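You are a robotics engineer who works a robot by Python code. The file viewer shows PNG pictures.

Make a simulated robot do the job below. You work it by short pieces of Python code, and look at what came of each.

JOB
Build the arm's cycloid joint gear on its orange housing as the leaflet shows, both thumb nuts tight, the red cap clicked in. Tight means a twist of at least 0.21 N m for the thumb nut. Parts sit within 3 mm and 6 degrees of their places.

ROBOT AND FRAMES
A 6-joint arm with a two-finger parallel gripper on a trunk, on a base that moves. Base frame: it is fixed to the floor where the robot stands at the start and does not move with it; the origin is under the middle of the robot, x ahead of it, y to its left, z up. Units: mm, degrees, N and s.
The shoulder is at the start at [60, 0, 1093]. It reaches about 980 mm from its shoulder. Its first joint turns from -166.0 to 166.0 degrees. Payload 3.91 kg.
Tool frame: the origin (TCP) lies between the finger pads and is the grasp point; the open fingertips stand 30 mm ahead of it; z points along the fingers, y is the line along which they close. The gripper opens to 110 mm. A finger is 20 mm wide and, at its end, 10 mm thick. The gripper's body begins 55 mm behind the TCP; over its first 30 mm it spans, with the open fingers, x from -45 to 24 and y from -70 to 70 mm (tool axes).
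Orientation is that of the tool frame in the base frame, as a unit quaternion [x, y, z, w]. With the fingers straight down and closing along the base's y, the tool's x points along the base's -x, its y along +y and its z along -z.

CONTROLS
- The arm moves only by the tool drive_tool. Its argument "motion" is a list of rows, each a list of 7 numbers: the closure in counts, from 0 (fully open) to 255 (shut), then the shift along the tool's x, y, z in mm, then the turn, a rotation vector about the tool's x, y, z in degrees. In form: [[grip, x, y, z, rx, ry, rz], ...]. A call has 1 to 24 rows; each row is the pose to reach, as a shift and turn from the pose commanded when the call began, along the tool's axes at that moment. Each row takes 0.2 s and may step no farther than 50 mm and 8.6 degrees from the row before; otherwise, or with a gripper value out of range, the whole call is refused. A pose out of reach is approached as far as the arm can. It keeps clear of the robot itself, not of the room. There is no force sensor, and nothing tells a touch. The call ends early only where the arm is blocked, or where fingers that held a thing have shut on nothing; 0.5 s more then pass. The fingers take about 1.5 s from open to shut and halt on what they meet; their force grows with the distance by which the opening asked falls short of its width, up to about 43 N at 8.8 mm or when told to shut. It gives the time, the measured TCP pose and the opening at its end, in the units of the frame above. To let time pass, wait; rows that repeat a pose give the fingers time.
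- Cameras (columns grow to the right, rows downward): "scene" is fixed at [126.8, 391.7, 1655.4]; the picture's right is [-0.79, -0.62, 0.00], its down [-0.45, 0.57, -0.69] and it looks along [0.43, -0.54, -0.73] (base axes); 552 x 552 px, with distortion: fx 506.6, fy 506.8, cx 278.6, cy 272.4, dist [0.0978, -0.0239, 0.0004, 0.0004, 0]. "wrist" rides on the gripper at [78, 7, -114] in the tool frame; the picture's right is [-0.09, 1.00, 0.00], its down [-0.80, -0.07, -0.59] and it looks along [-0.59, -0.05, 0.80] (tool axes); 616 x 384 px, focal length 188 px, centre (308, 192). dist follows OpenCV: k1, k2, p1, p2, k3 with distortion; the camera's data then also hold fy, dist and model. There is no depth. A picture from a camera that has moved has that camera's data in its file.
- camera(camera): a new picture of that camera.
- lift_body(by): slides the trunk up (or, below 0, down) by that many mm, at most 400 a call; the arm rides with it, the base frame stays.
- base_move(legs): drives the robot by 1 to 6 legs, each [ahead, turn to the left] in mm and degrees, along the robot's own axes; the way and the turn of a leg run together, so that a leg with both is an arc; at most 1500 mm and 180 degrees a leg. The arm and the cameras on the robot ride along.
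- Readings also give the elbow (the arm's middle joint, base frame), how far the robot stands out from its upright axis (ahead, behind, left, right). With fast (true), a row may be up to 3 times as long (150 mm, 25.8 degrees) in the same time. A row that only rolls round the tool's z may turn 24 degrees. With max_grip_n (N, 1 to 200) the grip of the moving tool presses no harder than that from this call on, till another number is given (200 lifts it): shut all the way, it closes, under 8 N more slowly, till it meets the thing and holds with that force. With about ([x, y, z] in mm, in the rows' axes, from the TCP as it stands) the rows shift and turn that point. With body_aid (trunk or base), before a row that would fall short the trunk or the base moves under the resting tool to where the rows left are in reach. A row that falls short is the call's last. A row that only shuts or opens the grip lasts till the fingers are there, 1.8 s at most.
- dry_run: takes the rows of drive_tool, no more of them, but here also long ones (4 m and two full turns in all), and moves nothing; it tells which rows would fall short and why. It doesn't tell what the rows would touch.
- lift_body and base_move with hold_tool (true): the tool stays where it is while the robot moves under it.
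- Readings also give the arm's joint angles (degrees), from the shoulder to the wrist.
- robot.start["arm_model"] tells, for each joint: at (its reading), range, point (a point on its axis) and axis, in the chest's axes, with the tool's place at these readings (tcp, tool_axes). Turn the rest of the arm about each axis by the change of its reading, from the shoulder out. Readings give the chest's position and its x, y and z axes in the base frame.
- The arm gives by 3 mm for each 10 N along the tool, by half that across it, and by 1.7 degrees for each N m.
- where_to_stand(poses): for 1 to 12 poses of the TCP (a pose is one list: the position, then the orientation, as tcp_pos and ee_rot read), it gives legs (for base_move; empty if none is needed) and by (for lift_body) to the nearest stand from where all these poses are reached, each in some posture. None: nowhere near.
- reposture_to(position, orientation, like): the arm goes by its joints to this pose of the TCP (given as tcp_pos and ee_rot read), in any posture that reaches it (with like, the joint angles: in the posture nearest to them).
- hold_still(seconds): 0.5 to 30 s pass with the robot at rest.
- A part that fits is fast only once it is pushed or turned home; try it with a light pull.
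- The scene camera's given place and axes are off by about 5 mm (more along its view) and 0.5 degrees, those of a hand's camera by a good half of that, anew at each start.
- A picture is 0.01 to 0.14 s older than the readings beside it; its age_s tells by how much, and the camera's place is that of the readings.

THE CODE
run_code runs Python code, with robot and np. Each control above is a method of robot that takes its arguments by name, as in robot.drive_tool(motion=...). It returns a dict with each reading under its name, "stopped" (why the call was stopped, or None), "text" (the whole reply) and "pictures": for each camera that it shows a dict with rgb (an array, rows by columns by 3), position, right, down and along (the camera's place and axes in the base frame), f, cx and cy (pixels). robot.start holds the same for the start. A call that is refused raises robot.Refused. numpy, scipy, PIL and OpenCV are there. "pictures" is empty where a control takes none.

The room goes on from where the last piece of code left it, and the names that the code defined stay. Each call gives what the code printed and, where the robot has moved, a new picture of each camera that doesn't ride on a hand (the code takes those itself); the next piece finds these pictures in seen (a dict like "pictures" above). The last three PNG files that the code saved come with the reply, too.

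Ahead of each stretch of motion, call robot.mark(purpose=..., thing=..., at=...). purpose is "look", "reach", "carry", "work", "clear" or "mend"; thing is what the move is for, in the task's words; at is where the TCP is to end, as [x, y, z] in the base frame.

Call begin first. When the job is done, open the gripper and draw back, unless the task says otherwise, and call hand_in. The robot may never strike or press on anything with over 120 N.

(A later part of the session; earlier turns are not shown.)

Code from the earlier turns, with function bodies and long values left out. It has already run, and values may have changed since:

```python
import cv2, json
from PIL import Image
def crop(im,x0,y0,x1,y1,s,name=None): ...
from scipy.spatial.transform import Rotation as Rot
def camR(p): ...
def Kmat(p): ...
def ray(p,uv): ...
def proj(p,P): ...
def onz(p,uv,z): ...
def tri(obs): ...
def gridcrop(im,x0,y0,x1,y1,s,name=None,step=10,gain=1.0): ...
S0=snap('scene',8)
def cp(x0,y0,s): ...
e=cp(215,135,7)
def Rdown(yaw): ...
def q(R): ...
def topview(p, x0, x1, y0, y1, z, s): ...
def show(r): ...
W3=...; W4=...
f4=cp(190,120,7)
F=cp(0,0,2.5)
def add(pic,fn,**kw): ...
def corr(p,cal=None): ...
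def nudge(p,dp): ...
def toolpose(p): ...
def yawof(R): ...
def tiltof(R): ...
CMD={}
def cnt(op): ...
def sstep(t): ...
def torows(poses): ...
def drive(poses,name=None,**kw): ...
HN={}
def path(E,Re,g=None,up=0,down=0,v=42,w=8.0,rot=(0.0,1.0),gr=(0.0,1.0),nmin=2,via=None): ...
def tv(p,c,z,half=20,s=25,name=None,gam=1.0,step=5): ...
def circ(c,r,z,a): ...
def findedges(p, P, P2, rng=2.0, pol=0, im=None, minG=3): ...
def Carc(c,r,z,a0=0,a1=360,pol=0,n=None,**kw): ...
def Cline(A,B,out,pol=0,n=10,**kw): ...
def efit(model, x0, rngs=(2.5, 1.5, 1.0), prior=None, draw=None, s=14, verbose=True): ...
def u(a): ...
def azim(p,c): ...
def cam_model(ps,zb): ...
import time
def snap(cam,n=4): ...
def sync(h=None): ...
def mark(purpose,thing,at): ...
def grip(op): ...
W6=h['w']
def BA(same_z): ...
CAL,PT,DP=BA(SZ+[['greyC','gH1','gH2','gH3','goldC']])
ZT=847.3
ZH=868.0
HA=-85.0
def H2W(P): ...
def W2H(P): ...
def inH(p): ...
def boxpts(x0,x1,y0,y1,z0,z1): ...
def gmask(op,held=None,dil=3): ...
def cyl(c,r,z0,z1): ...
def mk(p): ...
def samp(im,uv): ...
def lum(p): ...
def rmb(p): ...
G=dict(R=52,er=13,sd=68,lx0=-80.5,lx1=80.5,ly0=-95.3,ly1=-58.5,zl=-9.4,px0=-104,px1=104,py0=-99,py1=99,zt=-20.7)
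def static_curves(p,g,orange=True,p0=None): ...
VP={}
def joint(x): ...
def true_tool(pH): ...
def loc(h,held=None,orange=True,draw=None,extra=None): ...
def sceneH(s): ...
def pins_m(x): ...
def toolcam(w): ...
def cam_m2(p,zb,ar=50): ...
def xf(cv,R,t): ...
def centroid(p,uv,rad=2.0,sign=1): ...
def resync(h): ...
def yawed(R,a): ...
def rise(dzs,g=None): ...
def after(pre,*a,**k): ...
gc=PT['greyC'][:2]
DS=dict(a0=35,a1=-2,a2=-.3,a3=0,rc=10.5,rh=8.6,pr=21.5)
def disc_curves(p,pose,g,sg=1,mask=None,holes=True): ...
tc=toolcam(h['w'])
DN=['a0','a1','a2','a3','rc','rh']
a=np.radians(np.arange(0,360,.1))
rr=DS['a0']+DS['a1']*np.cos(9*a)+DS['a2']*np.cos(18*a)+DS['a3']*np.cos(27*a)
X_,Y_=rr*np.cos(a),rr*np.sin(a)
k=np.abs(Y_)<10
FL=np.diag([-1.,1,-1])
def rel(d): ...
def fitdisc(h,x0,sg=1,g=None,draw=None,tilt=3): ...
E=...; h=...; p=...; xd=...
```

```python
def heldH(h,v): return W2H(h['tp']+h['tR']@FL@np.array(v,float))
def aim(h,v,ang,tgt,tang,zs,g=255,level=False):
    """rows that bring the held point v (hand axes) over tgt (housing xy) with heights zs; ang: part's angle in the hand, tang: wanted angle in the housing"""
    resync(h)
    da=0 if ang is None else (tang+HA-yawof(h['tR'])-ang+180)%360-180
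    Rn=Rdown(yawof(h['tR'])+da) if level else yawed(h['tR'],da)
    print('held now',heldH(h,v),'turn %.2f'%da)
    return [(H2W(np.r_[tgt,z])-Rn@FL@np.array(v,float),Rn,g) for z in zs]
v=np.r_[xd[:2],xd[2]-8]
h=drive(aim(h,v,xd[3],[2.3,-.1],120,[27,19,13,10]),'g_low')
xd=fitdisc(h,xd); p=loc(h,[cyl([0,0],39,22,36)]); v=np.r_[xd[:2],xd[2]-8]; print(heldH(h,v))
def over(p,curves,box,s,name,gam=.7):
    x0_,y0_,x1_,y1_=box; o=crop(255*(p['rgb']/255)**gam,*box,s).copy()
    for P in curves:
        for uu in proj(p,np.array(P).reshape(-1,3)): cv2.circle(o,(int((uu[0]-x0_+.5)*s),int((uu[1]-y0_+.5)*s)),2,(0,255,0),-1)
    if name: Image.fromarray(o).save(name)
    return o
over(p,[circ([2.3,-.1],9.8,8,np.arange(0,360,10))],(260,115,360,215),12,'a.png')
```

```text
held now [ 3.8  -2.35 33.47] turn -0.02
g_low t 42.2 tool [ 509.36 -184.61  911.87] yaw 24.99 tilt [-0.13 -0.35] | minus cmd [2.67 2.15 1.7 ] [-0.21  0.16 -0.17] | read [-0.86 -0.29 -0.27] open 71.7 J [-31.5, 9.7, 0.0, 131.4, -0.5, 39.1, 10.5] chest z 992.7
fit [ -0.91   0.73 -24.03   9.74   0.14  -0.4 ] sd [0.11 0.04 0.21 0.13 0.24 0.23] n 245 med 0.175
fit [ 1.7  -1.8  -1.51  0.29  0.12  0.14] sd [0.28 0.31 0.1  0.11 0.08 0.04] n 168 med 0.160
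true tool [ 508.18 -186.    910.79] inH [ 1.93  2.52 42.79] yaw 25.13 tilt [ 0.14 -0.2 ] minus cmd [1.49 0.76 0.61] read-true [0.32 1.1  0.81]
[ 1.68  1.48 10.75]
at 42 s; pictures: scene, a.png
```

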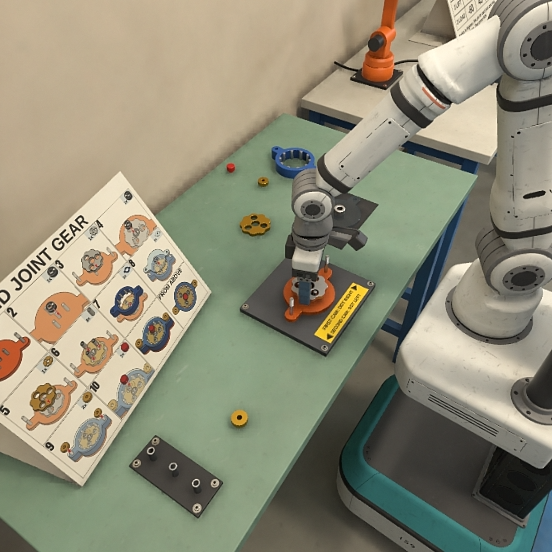

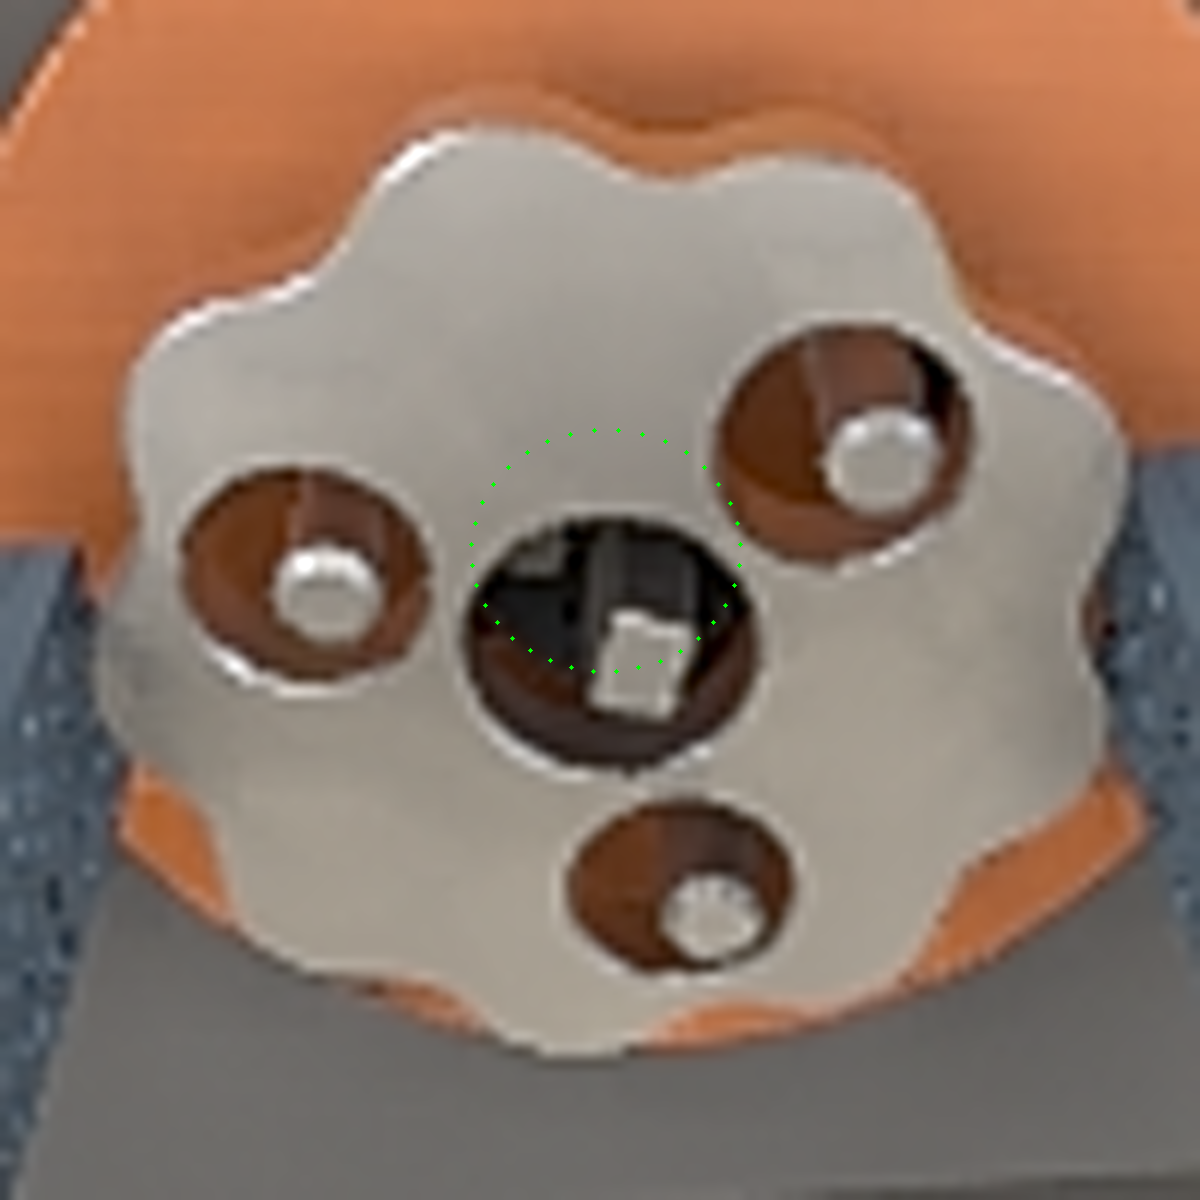

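```python
h=drive(aim(h,v,xd[3],[2.2,0],120,[9.5,7.5,4.5,1,-1.8]),'g_down')
xd=fitdisc(h,xd); p=loc(h,[cyl([0,0],39,22,36)]); v=np.r_[xd[:2],xd[2]-8]; print(heldH(h,v),yawof(h['tR'])+xd[3]-HA)
over(p,[circ([2.3,-.1],9.8,8,np.arange(0,360,10))],(260,115,360,215),12,'a.png')
```

```text
held now [ 1.68  1.48 10.75] turn 0.13
g_down t 43.3 tool [ 507.91 -186.9   902.13] yaw 25.04 tilt [ 0.11 -0.02] | minus cmd [ 1.16 -0.25  3.89] [ 0.18  0.03 -0.21] | read [-2.01  1.    0.57] open 71.7 J [-31.5, 10.7, 0.0, 132.3, -0.1, 37.0, 10.0] chest z 993.0
fit [ -0.93   0.69 -24.03   9.96   0.33  -0.58] sd [0.09 0.03 0.18 0.11 0.18 0.2 ] n 234 med 0.147
fit [ 0.53 -1.68 -0.78 -0.    0.2   0.15] sd [0.25 0.27 0.1  0.1  0.07 0.03] n 173 med 0.155
true tool [ 506.17 -187.    901.42] inH [ 2.74  0.44 33.42] yaw 25.19 tilt [0.09 0.17] minus cmd [-0.58 -0.34  3.19] read-true [-0.27  1.1   1.28]
[ 2.33 -0.61  1.4 ] 120.14676237177017
at 43 s; pictures: scene, a.png
```

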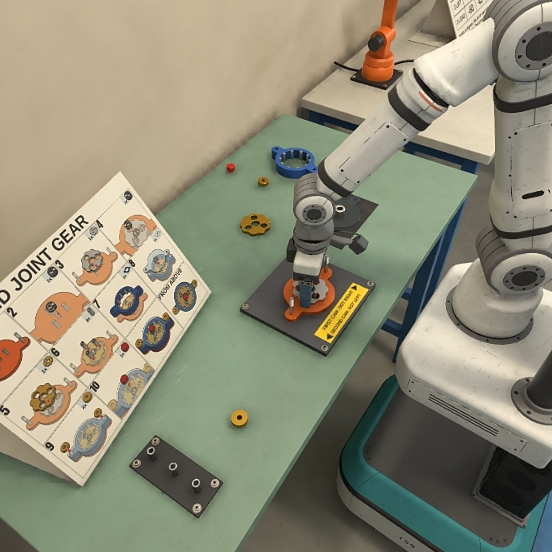

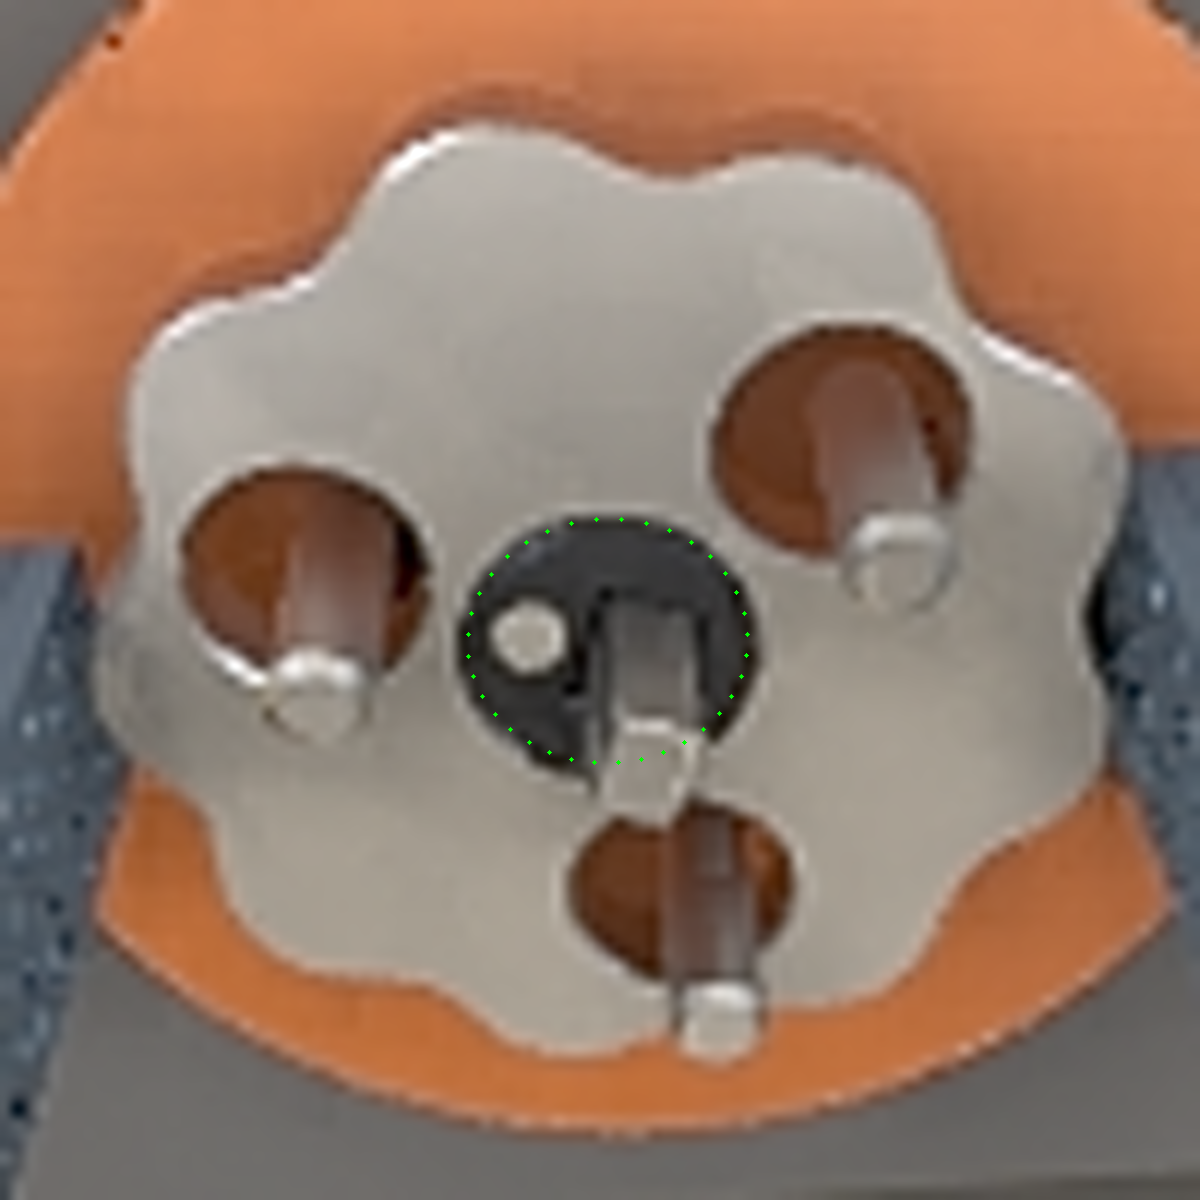

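```python
pd_=HN['g_down']['cH']
for z in (8,9.2): efit(lambda x:[(pd_,Carc(x[:2],x[2],z,0,360,-1,24))],[8.2,0,2.5])
names=['c1_over','c1_in','c1_down','c1_rel','g_over','g_low','g_down']
VQ={k:VP[k] for k in ['W0','W2','W3','W4','S']}; VQ.update({k:HN[k]['cH'] for k in names})
GN2=['lx0','lx1','ly0','ly1','zl','px0','px1','py0','py1','zt','er','R']
def intr(p,x):
    if 'dist' in p: return p
    o=dict(p); o['f']=p['f']+x[0]; o['cx']=p['cx']+x[1]; o['cy']=p['cy']+x[2]; return o
n0=len(GN2)+3
def joint(x):
    g=dict(G,**dict(zip(GN2,x))); o=[]
    for i,k in enumerate(VQ): o+=static_curves(intr(nudge(VQ[k],x[n0+6*i:][:6]),x[n0-3:n0]),g,p0=VQ[k])
    return o
x0=np.r_[[G[k] for k in GN2],np.zeros(3+6*len(VQ))]
t0=time.time()
xs=efit(joint,x0,rngs=(1.2,1),prior=np.r_[np.full(len(GN2),5),[1,1,1],np.tile([1,1,1,.2,.2,.2],len(VQ))],verbose=False)
print(dict(zip(GN2,np.round(xs,2).tolist())),xs[n0-3:n0]); print(xs[n0:].reshape(-1,6),time.time()-t0)
for k in ['c1_rel','g_down']:
    p=HN[k]['cH']
    for pp,cv in static_curves(p,G):
        e_,n,ok=findedges(p,cv['P'],(cv['T'],cv['O']),1,cv['pol'],None,cv['minG']); ok&=cv['mask'](proj(p,cv['P']))
        rr=((e_-proj(p,cv['P']))*n).sum(1)[ok]; print(k,len(rr),rr[::3])
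```

```text
fit [7.75 0.73 2.56] sd [0.03 0.04 0.02] n 24 med 0.072
fit [7.9  0.07 2.54] sd [0.03 0.04 0.02] n 24 med 0.072
{'lx0': -80.23, 'lx1': 79.87, 'ly0': -94.93, 'ly1': -58.77, 'zl': -9.41, 'px0': -104.72, 'px1': 104.3, 'py0': -99.57, 'py1': 99.48, 'zt': -20.75, 'er': 12.83, 'R': 51.89} [ 0.14 -0.16  0.12]
[[-0.04  0.3  -0.06  0.   -0.04 -0.01]
 [ 0.35  0.1   0.04  0.01  0.02  0.01]
 [ 0.13  0.06 -0.35  0.02  0.03  0.01]
 [-0.1  -0.05  0.56  0.02 -0.04  0.  ]
 [ 0.34 -0.4  -0.19  0.05  0.02 -0.02]
 [ 0.19 -0.24  0.2   0.03  0.03 -0.04]
 [ 0.18 -0.14  0.13  0.01  0.03 -0.06]
 [ 0.18 -0.21  0.14  0.03  0.03 -0.05]
 [ 0.2  -0.16  0.17  0.01  0.03 -0.06]
 [-0.04 -0.07  0.03  0.04 -0.03 -0.02]
 [-0.09 -0.03  0.06  0.03 -0.04 -0.02]
 [-0.19  0.01  0.09  0.01 -0.07 -0.03]] 6.4597508907318115
c1_rel 24 [-0.11 -0.02 -0.02 -0.12  0.09  0.02  0.19  0.27]
c1_rel 18 [ 0.11 -0.04 -0.25 -0.04 -0.01 -0.16]
c1_rel 10 [-0.22 -0.18  0.21  0.14]
c1_rel 5 [-0.11  0.29]
c1_rel 24 [-0.33 -0.12  0.15 -0.07  0.06  0.08  0.04 -0.15]
c1_rel 24 [-0.19  0.21 -0.05  0.16 -0.05  0.26  0.3   0.07]
c1_rel 7 [ 0.39  0.16 -0.02]
c1_rel 0 []
c1_rel 25 [-0.17 -0.12 -0.29  0.19 -0.08  0.09  0.38 -0.15 -0.18]
c1_rel 25 [ 0.22 -0.2  -0.05 -0.08 -0.51 -0.6  -0.13 -0.38 -0.25]
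c1_rel 10 [-0.49 -0.06  0.05 -0.2 ]
c1_rel 12 [-0.55 -0.43  0.23 -0.04]
g_down 18 [-0.02 -0.12 -0.44 -0.4  -0.29 -0.15]
g_down 24 [-0.16 -0.27 -0.32 -0.08 -0.25 -0.2  -0.22 -0.2 ]
g_down 10 [ 0.08 -0.    0.14  0.08]
g_down 8 [ 0.24 -0.21 -0.09]
g_down 15 [0.46 0.57 0.56 0.25 0.23]
g_down 0 []
g_down 14 [-0.2  -0.19 -0.11 -0.12 -0.02]
g_down 23 [ 0.52  0.2  -0.06 -0.05  0.35 -0.05 -0.1   0.25]
g_down 5 [0.27 0.32]
g_down 35 [-0.26  0.28 -0.26 -0.17 -0.76 -0.17 -0.1   0.08 -0.1  -0.14  0.91  0.13]
g_down 10 [-0.1  -0.14  0.1  -0.14]
g_down 5 [-0.11  0.13]
at 43 s; pictures: none, as the robot has not moved
```

```python
p4=corr(nudge(W4,DP['W4']))
cA=tri([(corr(S0),e(1037,247)),(corr(nudge(W3,DP['W3'])),F(858,462)),(p4,f4(1116,621))])[0]
dA=onz(p4,centroid(p4,f4(1116,642),2),ZT+8.3); aA=np.degrees(np.arctan2(dA[1]-cA[1],dA[0]-cA[0])); print(cA,dA,aA)
xa=efit(cam_model([p4],ZT),[cA[0],cA[1],aA,10.1,8,6,2.55],prior=[9,9,30,.1,.1,.1,.1]); aA=xa[2]
mark('clear','grey disc',CMD['p']+[0,0,35])
h=drive(grip(82)+rise([12,35],cnt(82)),'g_rel')
p=loc(h,extra=[cyl([2,0],38,0,9)]); xg=efit(lambda x:disc_curves(p,x,DS),[2,0,9.3,0,0,0],draw='a.png')
resync(h)
yaw=aA-60; E=np.r_[xa[:2]+4*u(yaw),905]
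mark('reach','second cam',np.r_[E[:2],ZT+31])
h=drive(path(E,Rdown(yaw),cnt(36),up=70,down=70,gr=(.15,.8)),'c2_hover')
gridcrop(255*(h['w']['rgb']/255)**.7,260,115,360,195,12,'b.png')
```

```text
[ 652.06 -629.75  850.9 ] [ 657.69 -629.76  855.6 ] -0.13610794483004407
fit [ 652.19 -629.24   -2.85    9.91    7.98    5.98    3.01] sd [0.07 0.06 0.73 0.06 0.03 0.03 0.04] n 62 med 0.047
g_rel t 44.6 tool [ 507.47 -187.39  932.63] yaw 25.10 tilt [-0.4  -0.36] | minus cmd [ 0.72 -0.74 -0.61] [-0.16  0.54 -0.16] | read [-1.17  0.99  0.87] open 81.4 J [-31.5, 7.1, 0.0, 130.2, -0.1, 43.1, 10.0] chest z 992.7
fit [ 0.05 -1.22 -0.01  0.13  0.27  0.07] sd [0.34 0.25 0.12 0.07 0.09 0.04] n 210 med 0.153
true tool [ 506.43 -186.9   932.89] inH [ 2.67  0.7  64.89] yaw 25.17 tilt [-0.3  -0.07] minus cmd [-0.32 -0.25 -0.35] read-true [-0.13  0.5   0.61]
numpy/_core/fromnumeric.py:3860: RuntimeWarning: Mean of empty slice.
  return _methods._mean(a, axis=axis, dtype=dtype,
numpy/_core/_methods.py:144: RuntimeWarning: invalid value encountered in scalar divide
  ret = ret.dtype.type(ret / rcount)
fit [2.  0.  9.3 0.  0.  0. ] sd [nan nan nan nan nan nan] n 0 med nan
c2_hover t 48.3 tool [ 654.38 -631.14  907.97] yaw -63.11 tilt [ 0.25 -0.43] | minus cmd [0.36 1.66 2.97] [-0.43 -0.25 -0.27] | read [-0.38 -0.36  0.03] open 35.5 J [31.5, 25.7, 0.0, 107.3, -0.4, 46.7, 35.5] chest z 992.7
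at 48 s; pictures: scene, a.png, b.png
```

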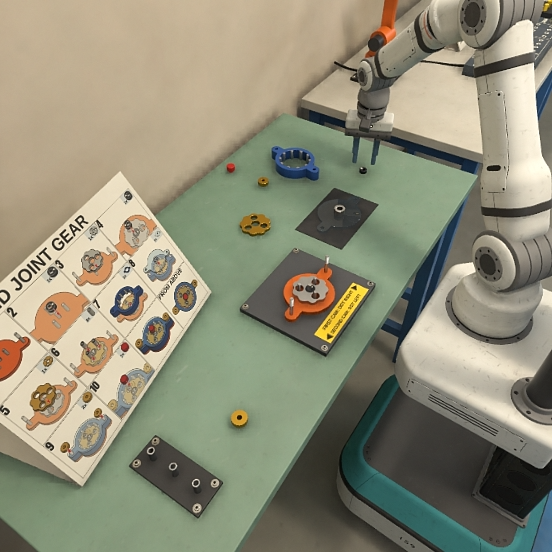

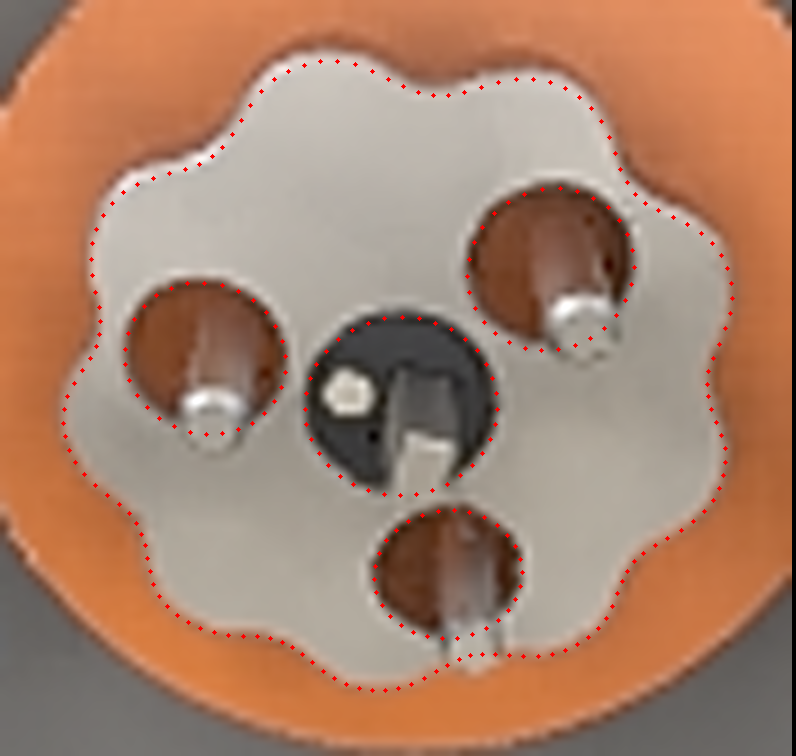

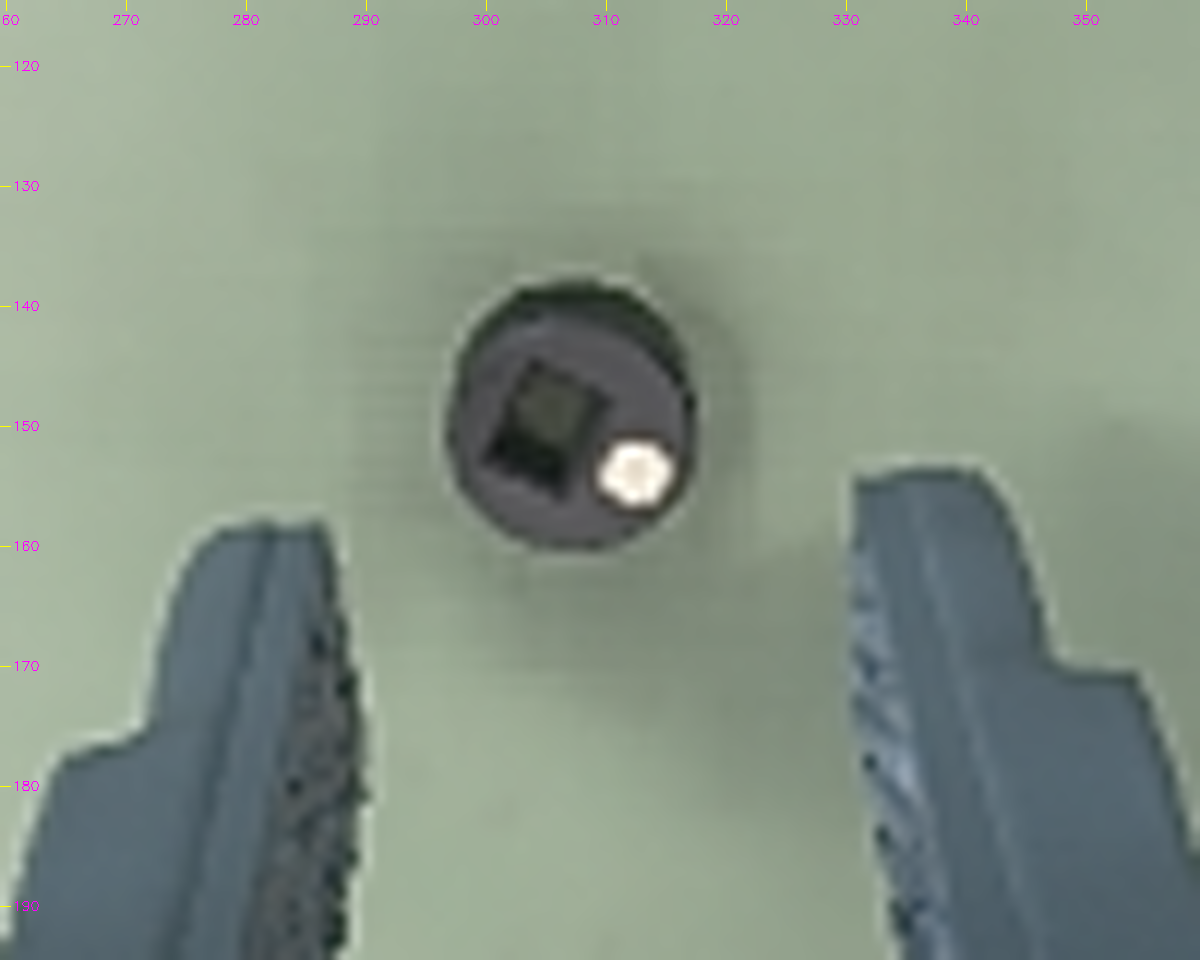

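```python
def unocc(hh): o=dict(hh['cH']); o['occ']=gmask(hh['r']['opening']); return o
pg=unocc(HN['g_rel']); xg=efit(lambda x:disc_curves(pg,x,DS),[2,0,9.3,0,0,0])
def tabz(h): return -((h['r']['tcp_pos'][2]*2+h['p'][2])/3-847.2)
def fitcam(h,zb,x0,draw=None): return efit(cam_m2(toolcam(h['w']),zb),list(x0[:3])+[9.8,8,6,2.55],prior=[9,9,19,1,.01,5,5],rngs=(3,2,1,1),draw=draw)
zb=tabz(h); xc=fitcam(h,zb,[-4,-1,63]); print(zb)
da=xc[2]-60; Rn=yawed(CMD['R'],da)
E=rel([xc[0],xc[1],zb+30.6])+Rn@FL@np.array([4,0,0])
h=drive(path(E,Rn,cnt(29),v=14),'c2_at')
zb=tabz(h); xc=fitcam(h,zb,[-4,0,60],'a.png'); print(zb)
if abs(xc[0]+4.3)<1.2 and abs(xc[1])<1.8:
    h=drive(grip(0),'c2_grip',max_grip_n=30)
    print(tabz(h)); xc=fitcam(h,zb,[-4,0,60],'b.png')
gridcrop(255*(h['w']['rgb']/255)**.7,270,130,350,200,14,'c.png')
```

```text
fit [ 2.28 -0.69  9.34  0.16  0.29  0.29] sd [0.03 0.06 0.16 0.09 0.19 0.19] n 253 med 0.126
fit [-3.53 -1.62 55.33  9.92  8.    5.8   2.62] sd [0.02 0.03 0.35 0.01 0.   0.04 0.02] n 85 med 0.058
-60.78950191494698
c2_at t 49.4 tool [ 653.6  -633.35  880.66] yaw -67.43 tilt [ 0.02 -0.19] | minus cmd [1.11 0.74 5.84] [-0.19 -0.02  0.08] | read [-2.1  -1.65  0.24] open 29.5 J [31.8, 28.2, 0.0, 108.3, -0.2, 43.3, 39.4] chest z 992.9
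fit [-3.38 -0.1  58.98  9.96  8.    5.92  2.54] sd [0.01 0.02 0.28 0.01 0.   0.03 0.02] n 88 med 0.055
-33.61834190728575
c2_grip t 50.4 tool [ 653.54 -633.65  880.61] yaw -67.53 tilt [ 0.05 -0.22] | minus cmd [1.05 0.44 5.8 ] [-0.22 -0.05 -0.01] | read [-2.04 -1.65  0.29] open 18.6 J [31.8, 28.2, 0.0, 108.4, -0.3, 43.2, 39.5] chest z 992.7
-33.6028083545076
fit [-3.62 -0.03 59.64  9.95  8.    5.84  2.53] sd [0.02 0.03 0.42 0.02 0.   0.05 0.03] n 88 med 0.075
at 50 s; pictures: scene, a.png, b.png, c.png
```

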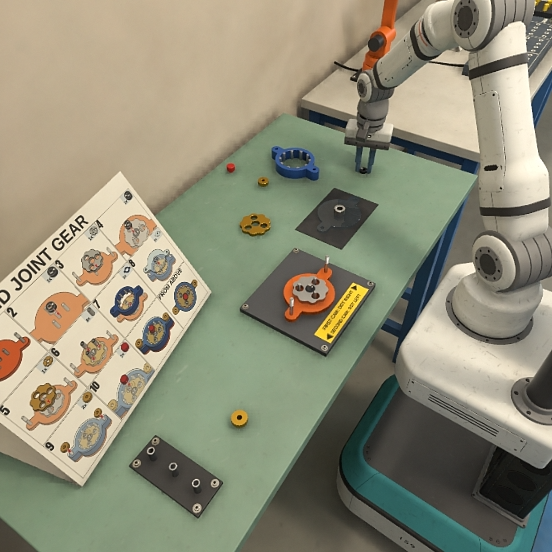

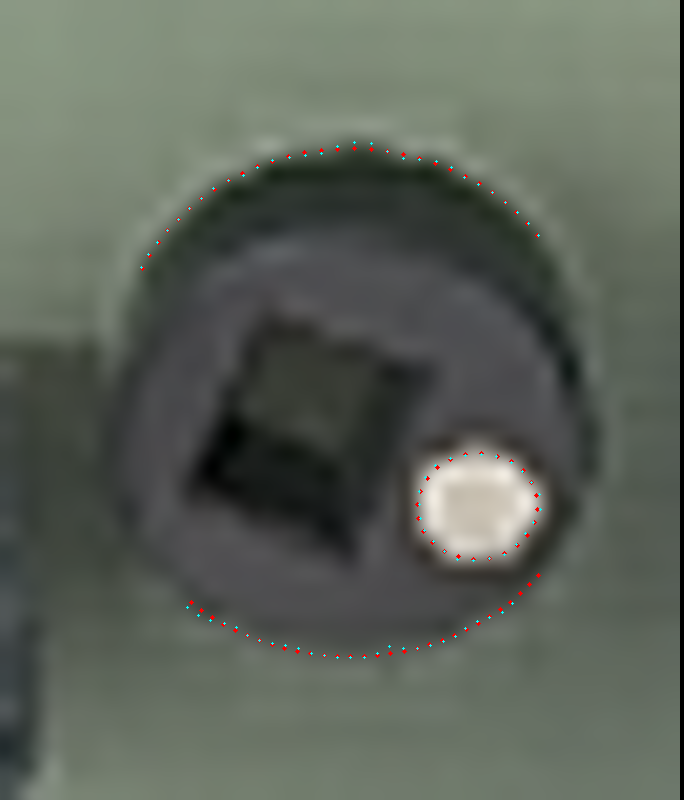

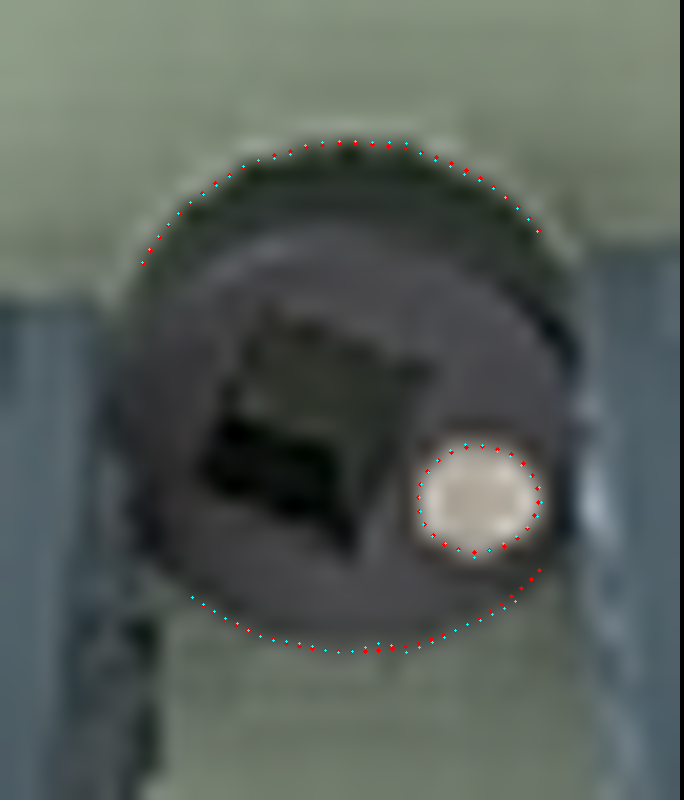

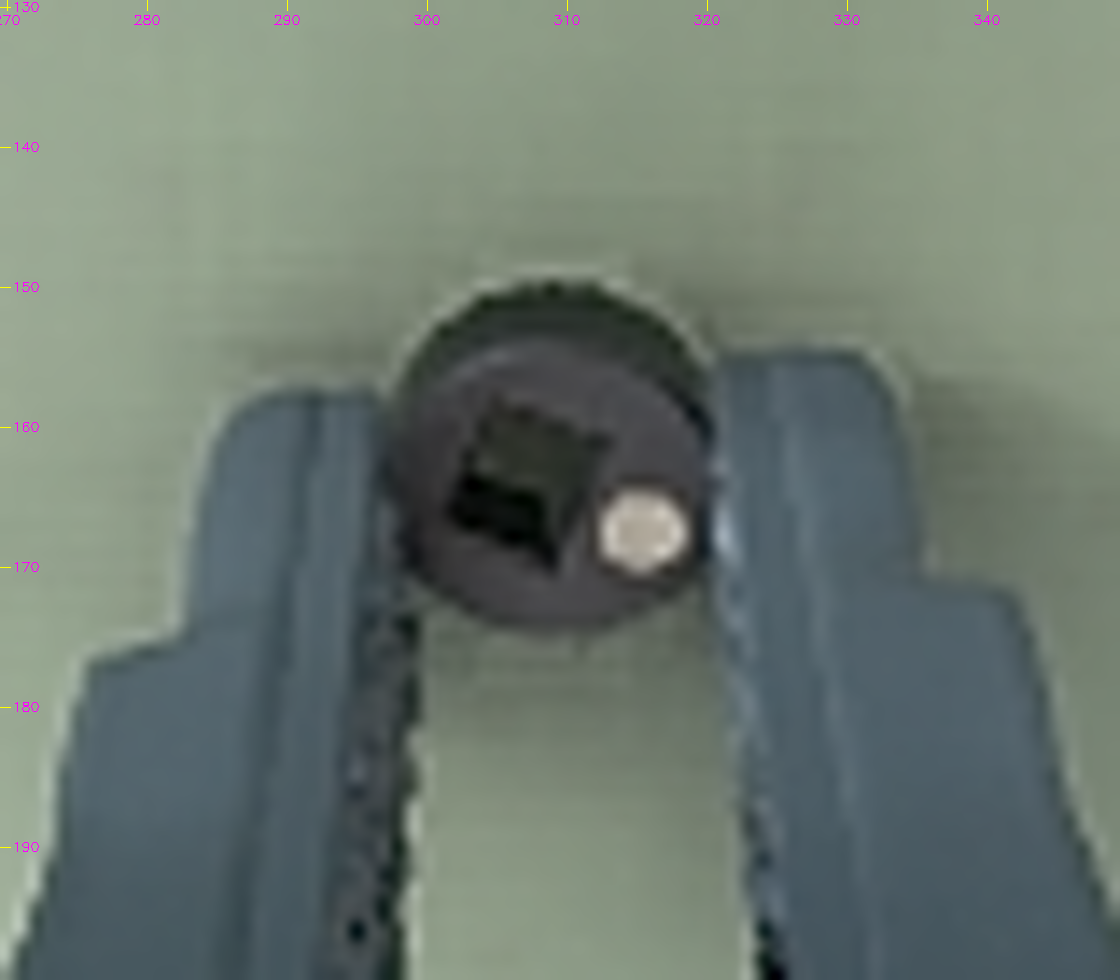

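```python
TIP=33.3
def readsync(h):
    CMD['p']=(2*np.array(h['r']['tcp_pos'])+h['p'])/3+[0.7,0,-0.8]
def carry(v,ang,tgt,tang,z,up=130,down=70,first=3,last=7,yaw=None,**kw):
    if yaw is None:
        yaw=tang+HA-ang
    Rn=Rdown(yaw); E=H2W(np.r_[tgt,z])-Rn@FL@np.array(v,float)
    ps=after(rise([first]),E+[0,0,last],Rn,up=up,down=down,rot=(.03,.97),**kw); ps.append((E,Rn,ps[-1][2]))
    print([tuple(np.round(W2H(p[0])).astype(int).tolist()) for p in ps])
    return ps
xc=fitcam(h,-32.7,[-4,0,60]); v=np.r_[xc[:2],-TIP]
readsync(h); CMD['p'][2]-=2.4
ps=carry(v,xc[2],[-2,0],180,27,first=5)
mark('carry','second cam',np.r_[ps[-1][0][:2],ZH+9+TIP])
h=drive(ps,'c2_over')
p=loc(h,[cyl([4,0],11,24,37)],extra=[cyl([2,0],38,0,9)])
xc=fitcam(h,-32.7,xc,'b.png'); print(heldH(h,np.r_[xc[:2],-TIP]))
gridcrop(255*(h['w']['rgb']/255)**.7,260,115,360,205,12,'a.png')
```

```text
fit [-4.11  0.   59.74  9.87  8.    5.8   2.51] sd [0.02 0.03 0.42 0.02 0.   0.05 0.02] n 88 med 0.075
[(462, 108, 15), (461, 107, 37), (444, 104, 72), (415, 97, 91), (381, 90, 103), (344, 81, 111), (306, 73, 117), (266, 64, 120), (227, 55, 122), (188, 46, 123), (148, 38, 122), (110, 29, 119), (73, 21, 115), (39, 13, 108), (11, 7, 97), (-3, 4, 79), (-4, 4, 67), (-4, 4, 60)]
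c2_over t 54.3 tool [ 507.82 -179.49  926.48] yaw 35.04 tilt [ 0.13 -0.26] | minus cmd [-0.87  0.45 -1.82] [-0.26 -0.13 -0.22] | read [-1.22  2.19 -0.18] open 18.6 J [-32.4, 8.3, 0.0, 130.2, -0.4, 41.6, 1.2] chest z 992.7
fit [ 1.19 -0.58 -0.68  0.04  0.24  0.09] sd [0.29 0.22 0.11 0.07 0.08 0.03] n 197 med 0.136
true tool [ 507.3  -180.13  925.99] inH [-3.99  2.16 57.99] yaw 35.14 tilt [ 0.15 -0.02] minus cmd [-1.38 -0.2  -2.31] read-true [-0.7   2.83  0.31]
fit [-5.1  -0.05 52.91 10.52  8.    6.36  2.58] sd [0.05 0.09 0.75 0.05 0.01 0.09 0.03] n 72 med 0.105
[-1.37 -2.13 24.68]
at 54 s; pictures: scene, b.png, a.png
```

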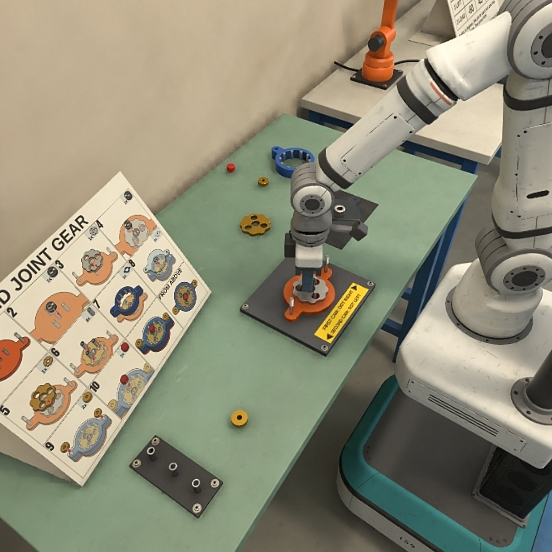

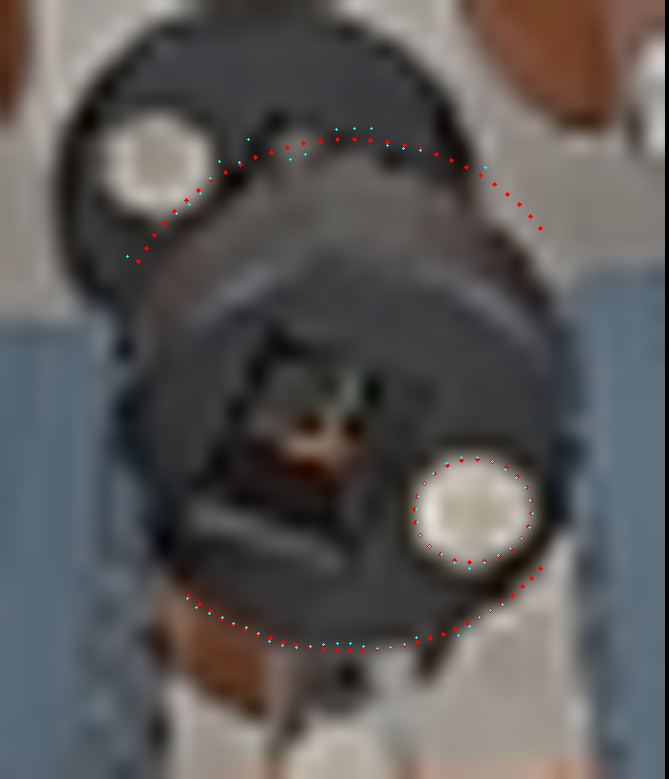

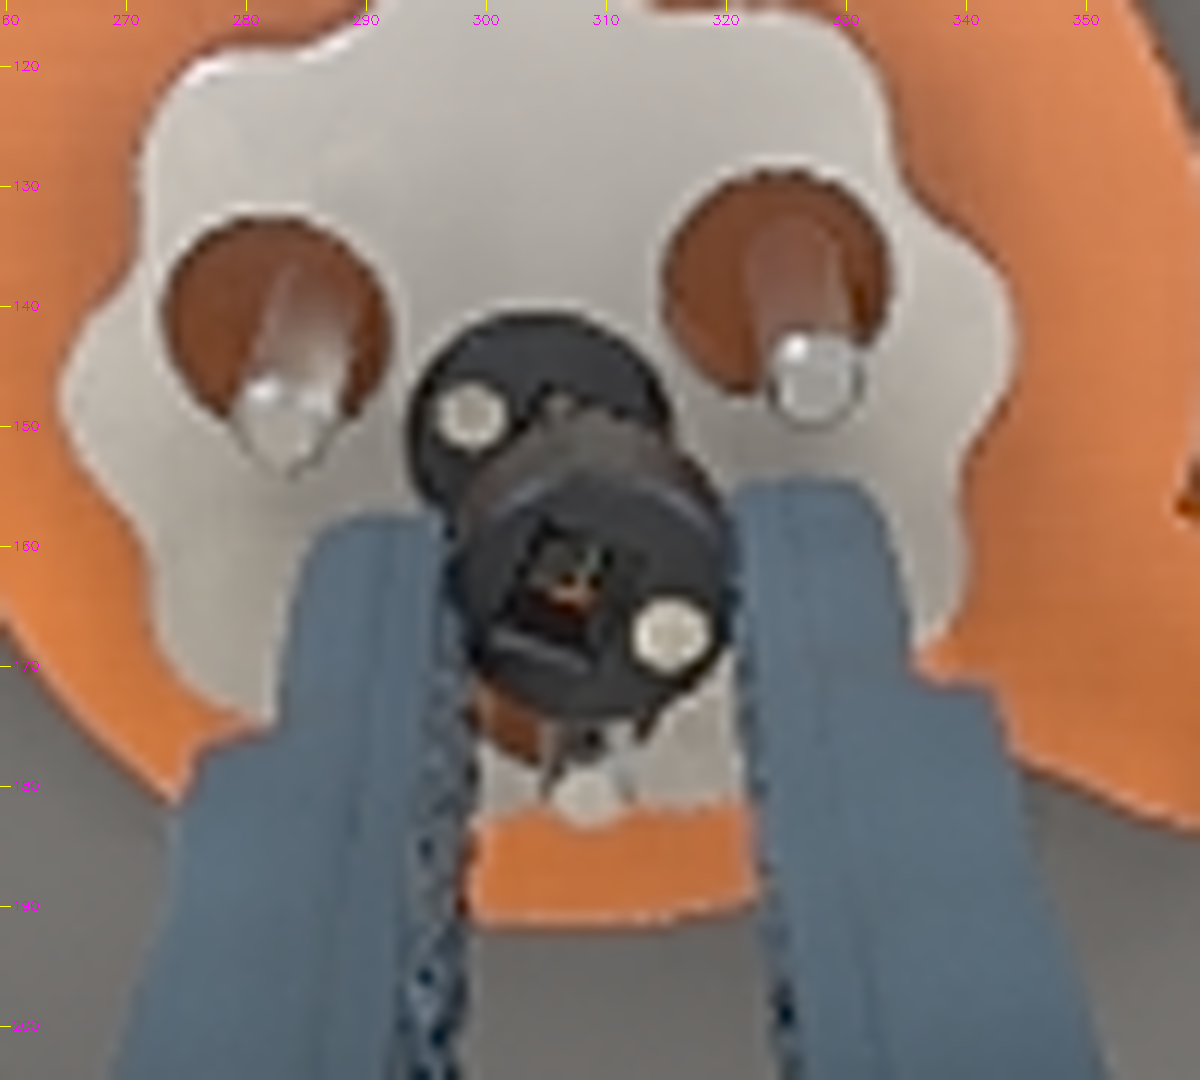

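```python
pa=cp(260,115,12)
print(tri([(HN['c1_rel']['cH'],cp(265,110,12)(266,388)),(p,pa(818,382))]), tri([(HN['c1_rel']['cH'],cp(265,110,12)(553,754)),(p,pa(289,430))]),tri([(HN['c1_rel']['cH'],cp(265,110,12)(777,347)),(p,pa(587,797))]))
xc=np.array([-4.11,0,59.8])
h=drive(aim(h,v,xc[2],[-2,-.2],180,[23.5,21.5,19,16]),'c2_in')
p=loc(h,[cyl([4,0],11,24,37)],extra=[cyl([2,0],38,0,9)]); print(heldH(h,v))
def fitdot(h,c0,z): tc=toolcam(h['w']); return efit(lambda x:[(tc,Carc(x[:2],x[2],z,0,360,-1,24))],list(c0)+[2.5])
fitdot(HN['c2_grip'],[-1.2,5],-24.7); fitdot(h,[-1.2,5],-24.7)
gridcrop(255*(h['w']['rgb']/255)**.7,260,115,360,205,12,'a.png')
```

```text
(array([-10.89, -18.69,  23.24]), [array([0.06, 0.03]), array([ 0.06, -0.03])]) (array([21.19, -0.1 , 23.96]), [array([-0.04, -0.03]), array([-0.05,  0.03])]) (array([-10.96,  18.7 ,  23.87]), [array([0.28, 0.21]), array([ 0.27, -0.17])])
held now [-1.91 -1.31 24.68] turn 0.06
c2_in t 55.4 tool [ 509.   -180.07  916.22] yaw 34.96 tilt [ 0.2  -0.31] | minus cmd [ 0.6  -0.13 -1.08] [-0.29 -0.05 -0.24] | read [-1.3   1.97  2.18] open 18.6 J [-32.3, 9.5, 0.0, 130.5, -0.4, 40.1, 1.2] chest z 992.7
fit [ 0.63 -0.04  0.01  0.01  0.31  0.14] sd [0.32 0.24 0.12 0.08 0.09 0.04] n 191 med 0.161
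true tool [ 508.88 -179.93  916.43] inH [-4.06  3.75 48.43] yaw 35.10 tilt [0.18 0.  ] minus cmd [ 0.48  0.02 -0.88] read-true [-1.18  1.83  1.97]
[-1.99  0.29 15.12]
fit [-1.19  5.02  2.51] sd [0.04 0.04 0.03] n 24 med 0.084
fit [-1.26  5.02  2.58] sd [0.03 0.03 0.02] n 24 med 0.062
at 55 s; pictures: scene, a.png
```

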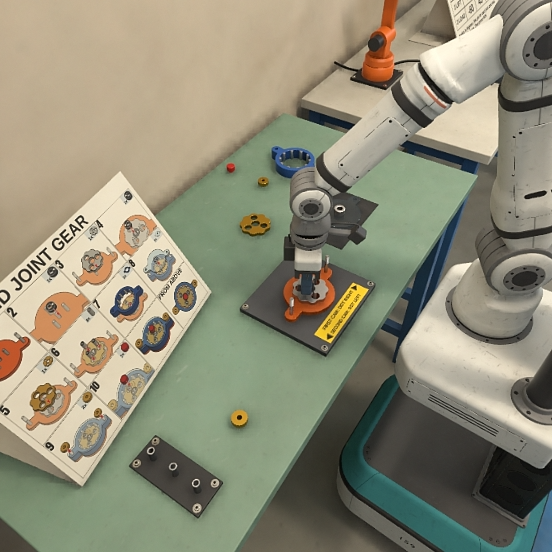

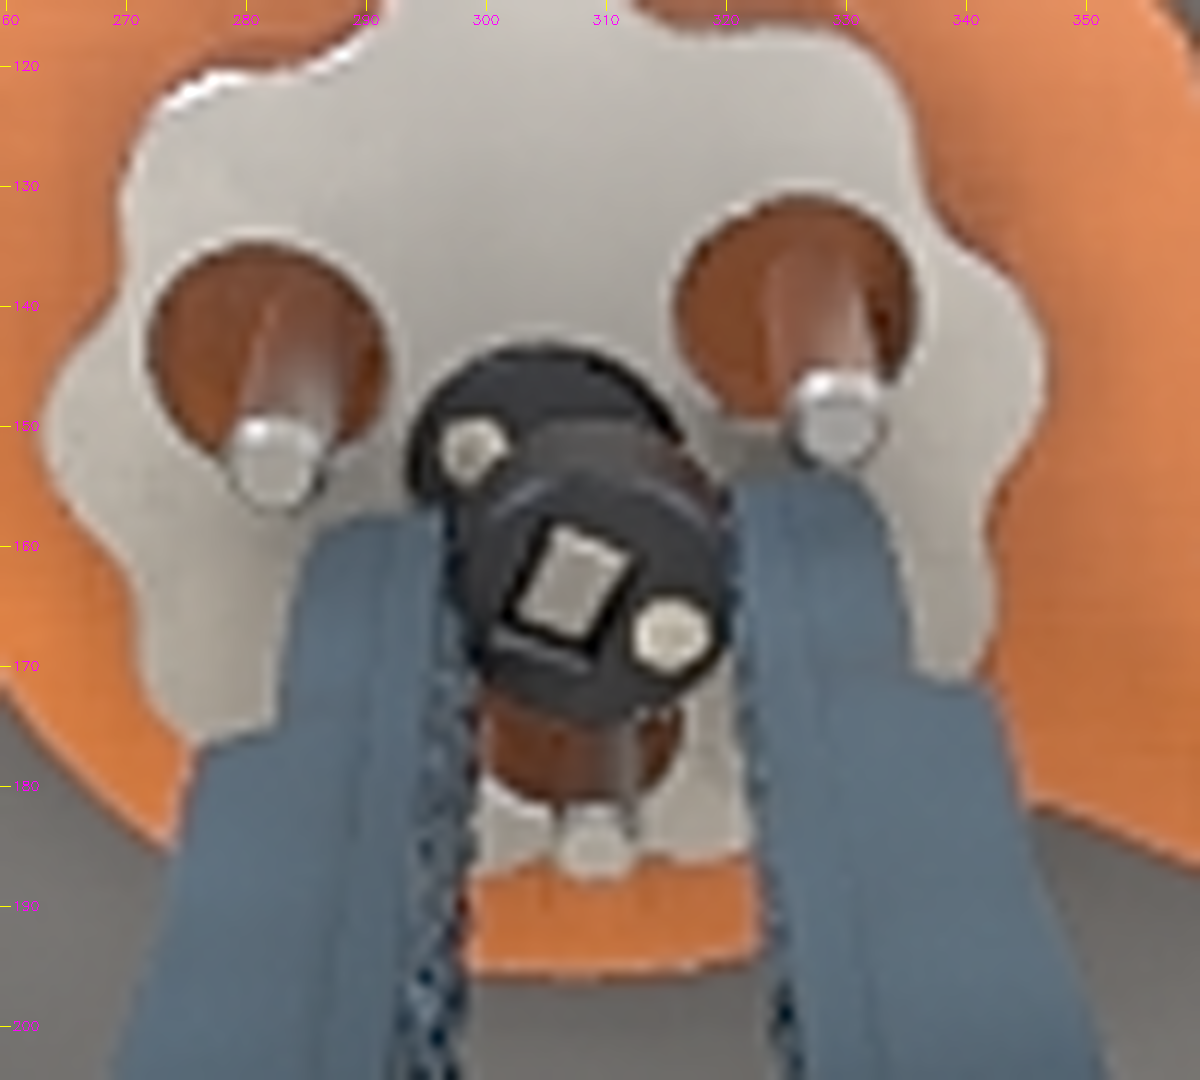

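```python
h=drive(aim(h,v,None,[-2,.1],180,[11,8.2]),'c2_down')
p=loc(h,[cyl([4,0],11,24,37)],extra=[cyl([2,0],38,0,9)]); zz=heldH(h,v); print(zz)
fitdot(h,[-1.2,5],-24.7)
if zz[2]<10.3:
    mark('clear','second cam',CMD['p']+[0,0,30])
    h=drive(rise([1.5,12,30],cnt(27)),'c2_rel')
    p=loc(h,extra=[cyl([2,0],38,0,9)])
    pg=unocc(h); xg=efit(lambda x:disc_curves(pg,x,DS,holes=False),[2,0,9.3,0,0,0])
gridcrop(255*(h['w']['rgb']/255)**.7,260,100,360,200,12,'a.png')
pw=corr(nudge(W6,DP['W6'])); pw['occ']=gmask(19)
tv(pw,PT['goldC'],855.3,50,8,'b.png',step=10)
```

```text
held now [-1.99  0.29 15.12] turn 0.00
c2_down t 56.1 tool [ 509.94 -180.71  909.95] yaw 35.01 tilt [ 0.13 -0.15] | minus cmd [ 1.25 -0.77  0.44] [-0.15  0.05 -0.09] | read [-1.64  2.51  0.65] open 18.6 J [-32.3, 10.2, 0.0, 130.8, -0.4, 39.0, 1.1] chest z 992.8
fit [-0.6  -0.83  0.24 -0.01  0.13  0.12] sd [0.26 0.2  0.1  0.07 0.07 0.03] n 190 med 0.150
true tool [ 508.93 -179.8   910.26] inH [-4.19  3.81 42.26] yaw 35.12 tilt [ 0.11 -0.02] minus cmd [0.24 0.14 0.75] read-true [-0.63  1.6   0.34]
[-2.11  0.32  8.95]
fit [-1.24  5.01  2.59] sd [0.04 0.03 0.02] n 24 med 0.073
c2_rel t 57.1 tool [ 508.6  -179.59  940.06] yaw 35.08 tilt [ 0.18 -0.23] | minus cmd [-0.09  0.35  0.55] [-0.23 -0.01 -0.02] | read [-0.1   1.89  0.84] open 26.7 J [-32.2, 7.0, 0.0, 128.9, -0.3, 44.1, 1.0] chest z 992.7
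fit [1.04 0.12 0.05 0.1  0.32 0.05] sd [0.3  0.23 0.12 0.07 0.08 0.03] n 199 med 0.133
true tool [ 508.9  -179.9   940.43] inH [-4.09  3.77 72.43] yaw 35.13 tilt [0.25 0.1 ] minus cmd [0.21 0.04 0.91] read-true [-0.4   2.2   0.47]
fit [ 2.23 -0.35  8.56  0.22  0.93  1.31] sd [0.07 0.09 0.29 0.2  0.42 0.52] n 102 med 0.156
at 57 s; pictures: scene, a.png, b.png
```

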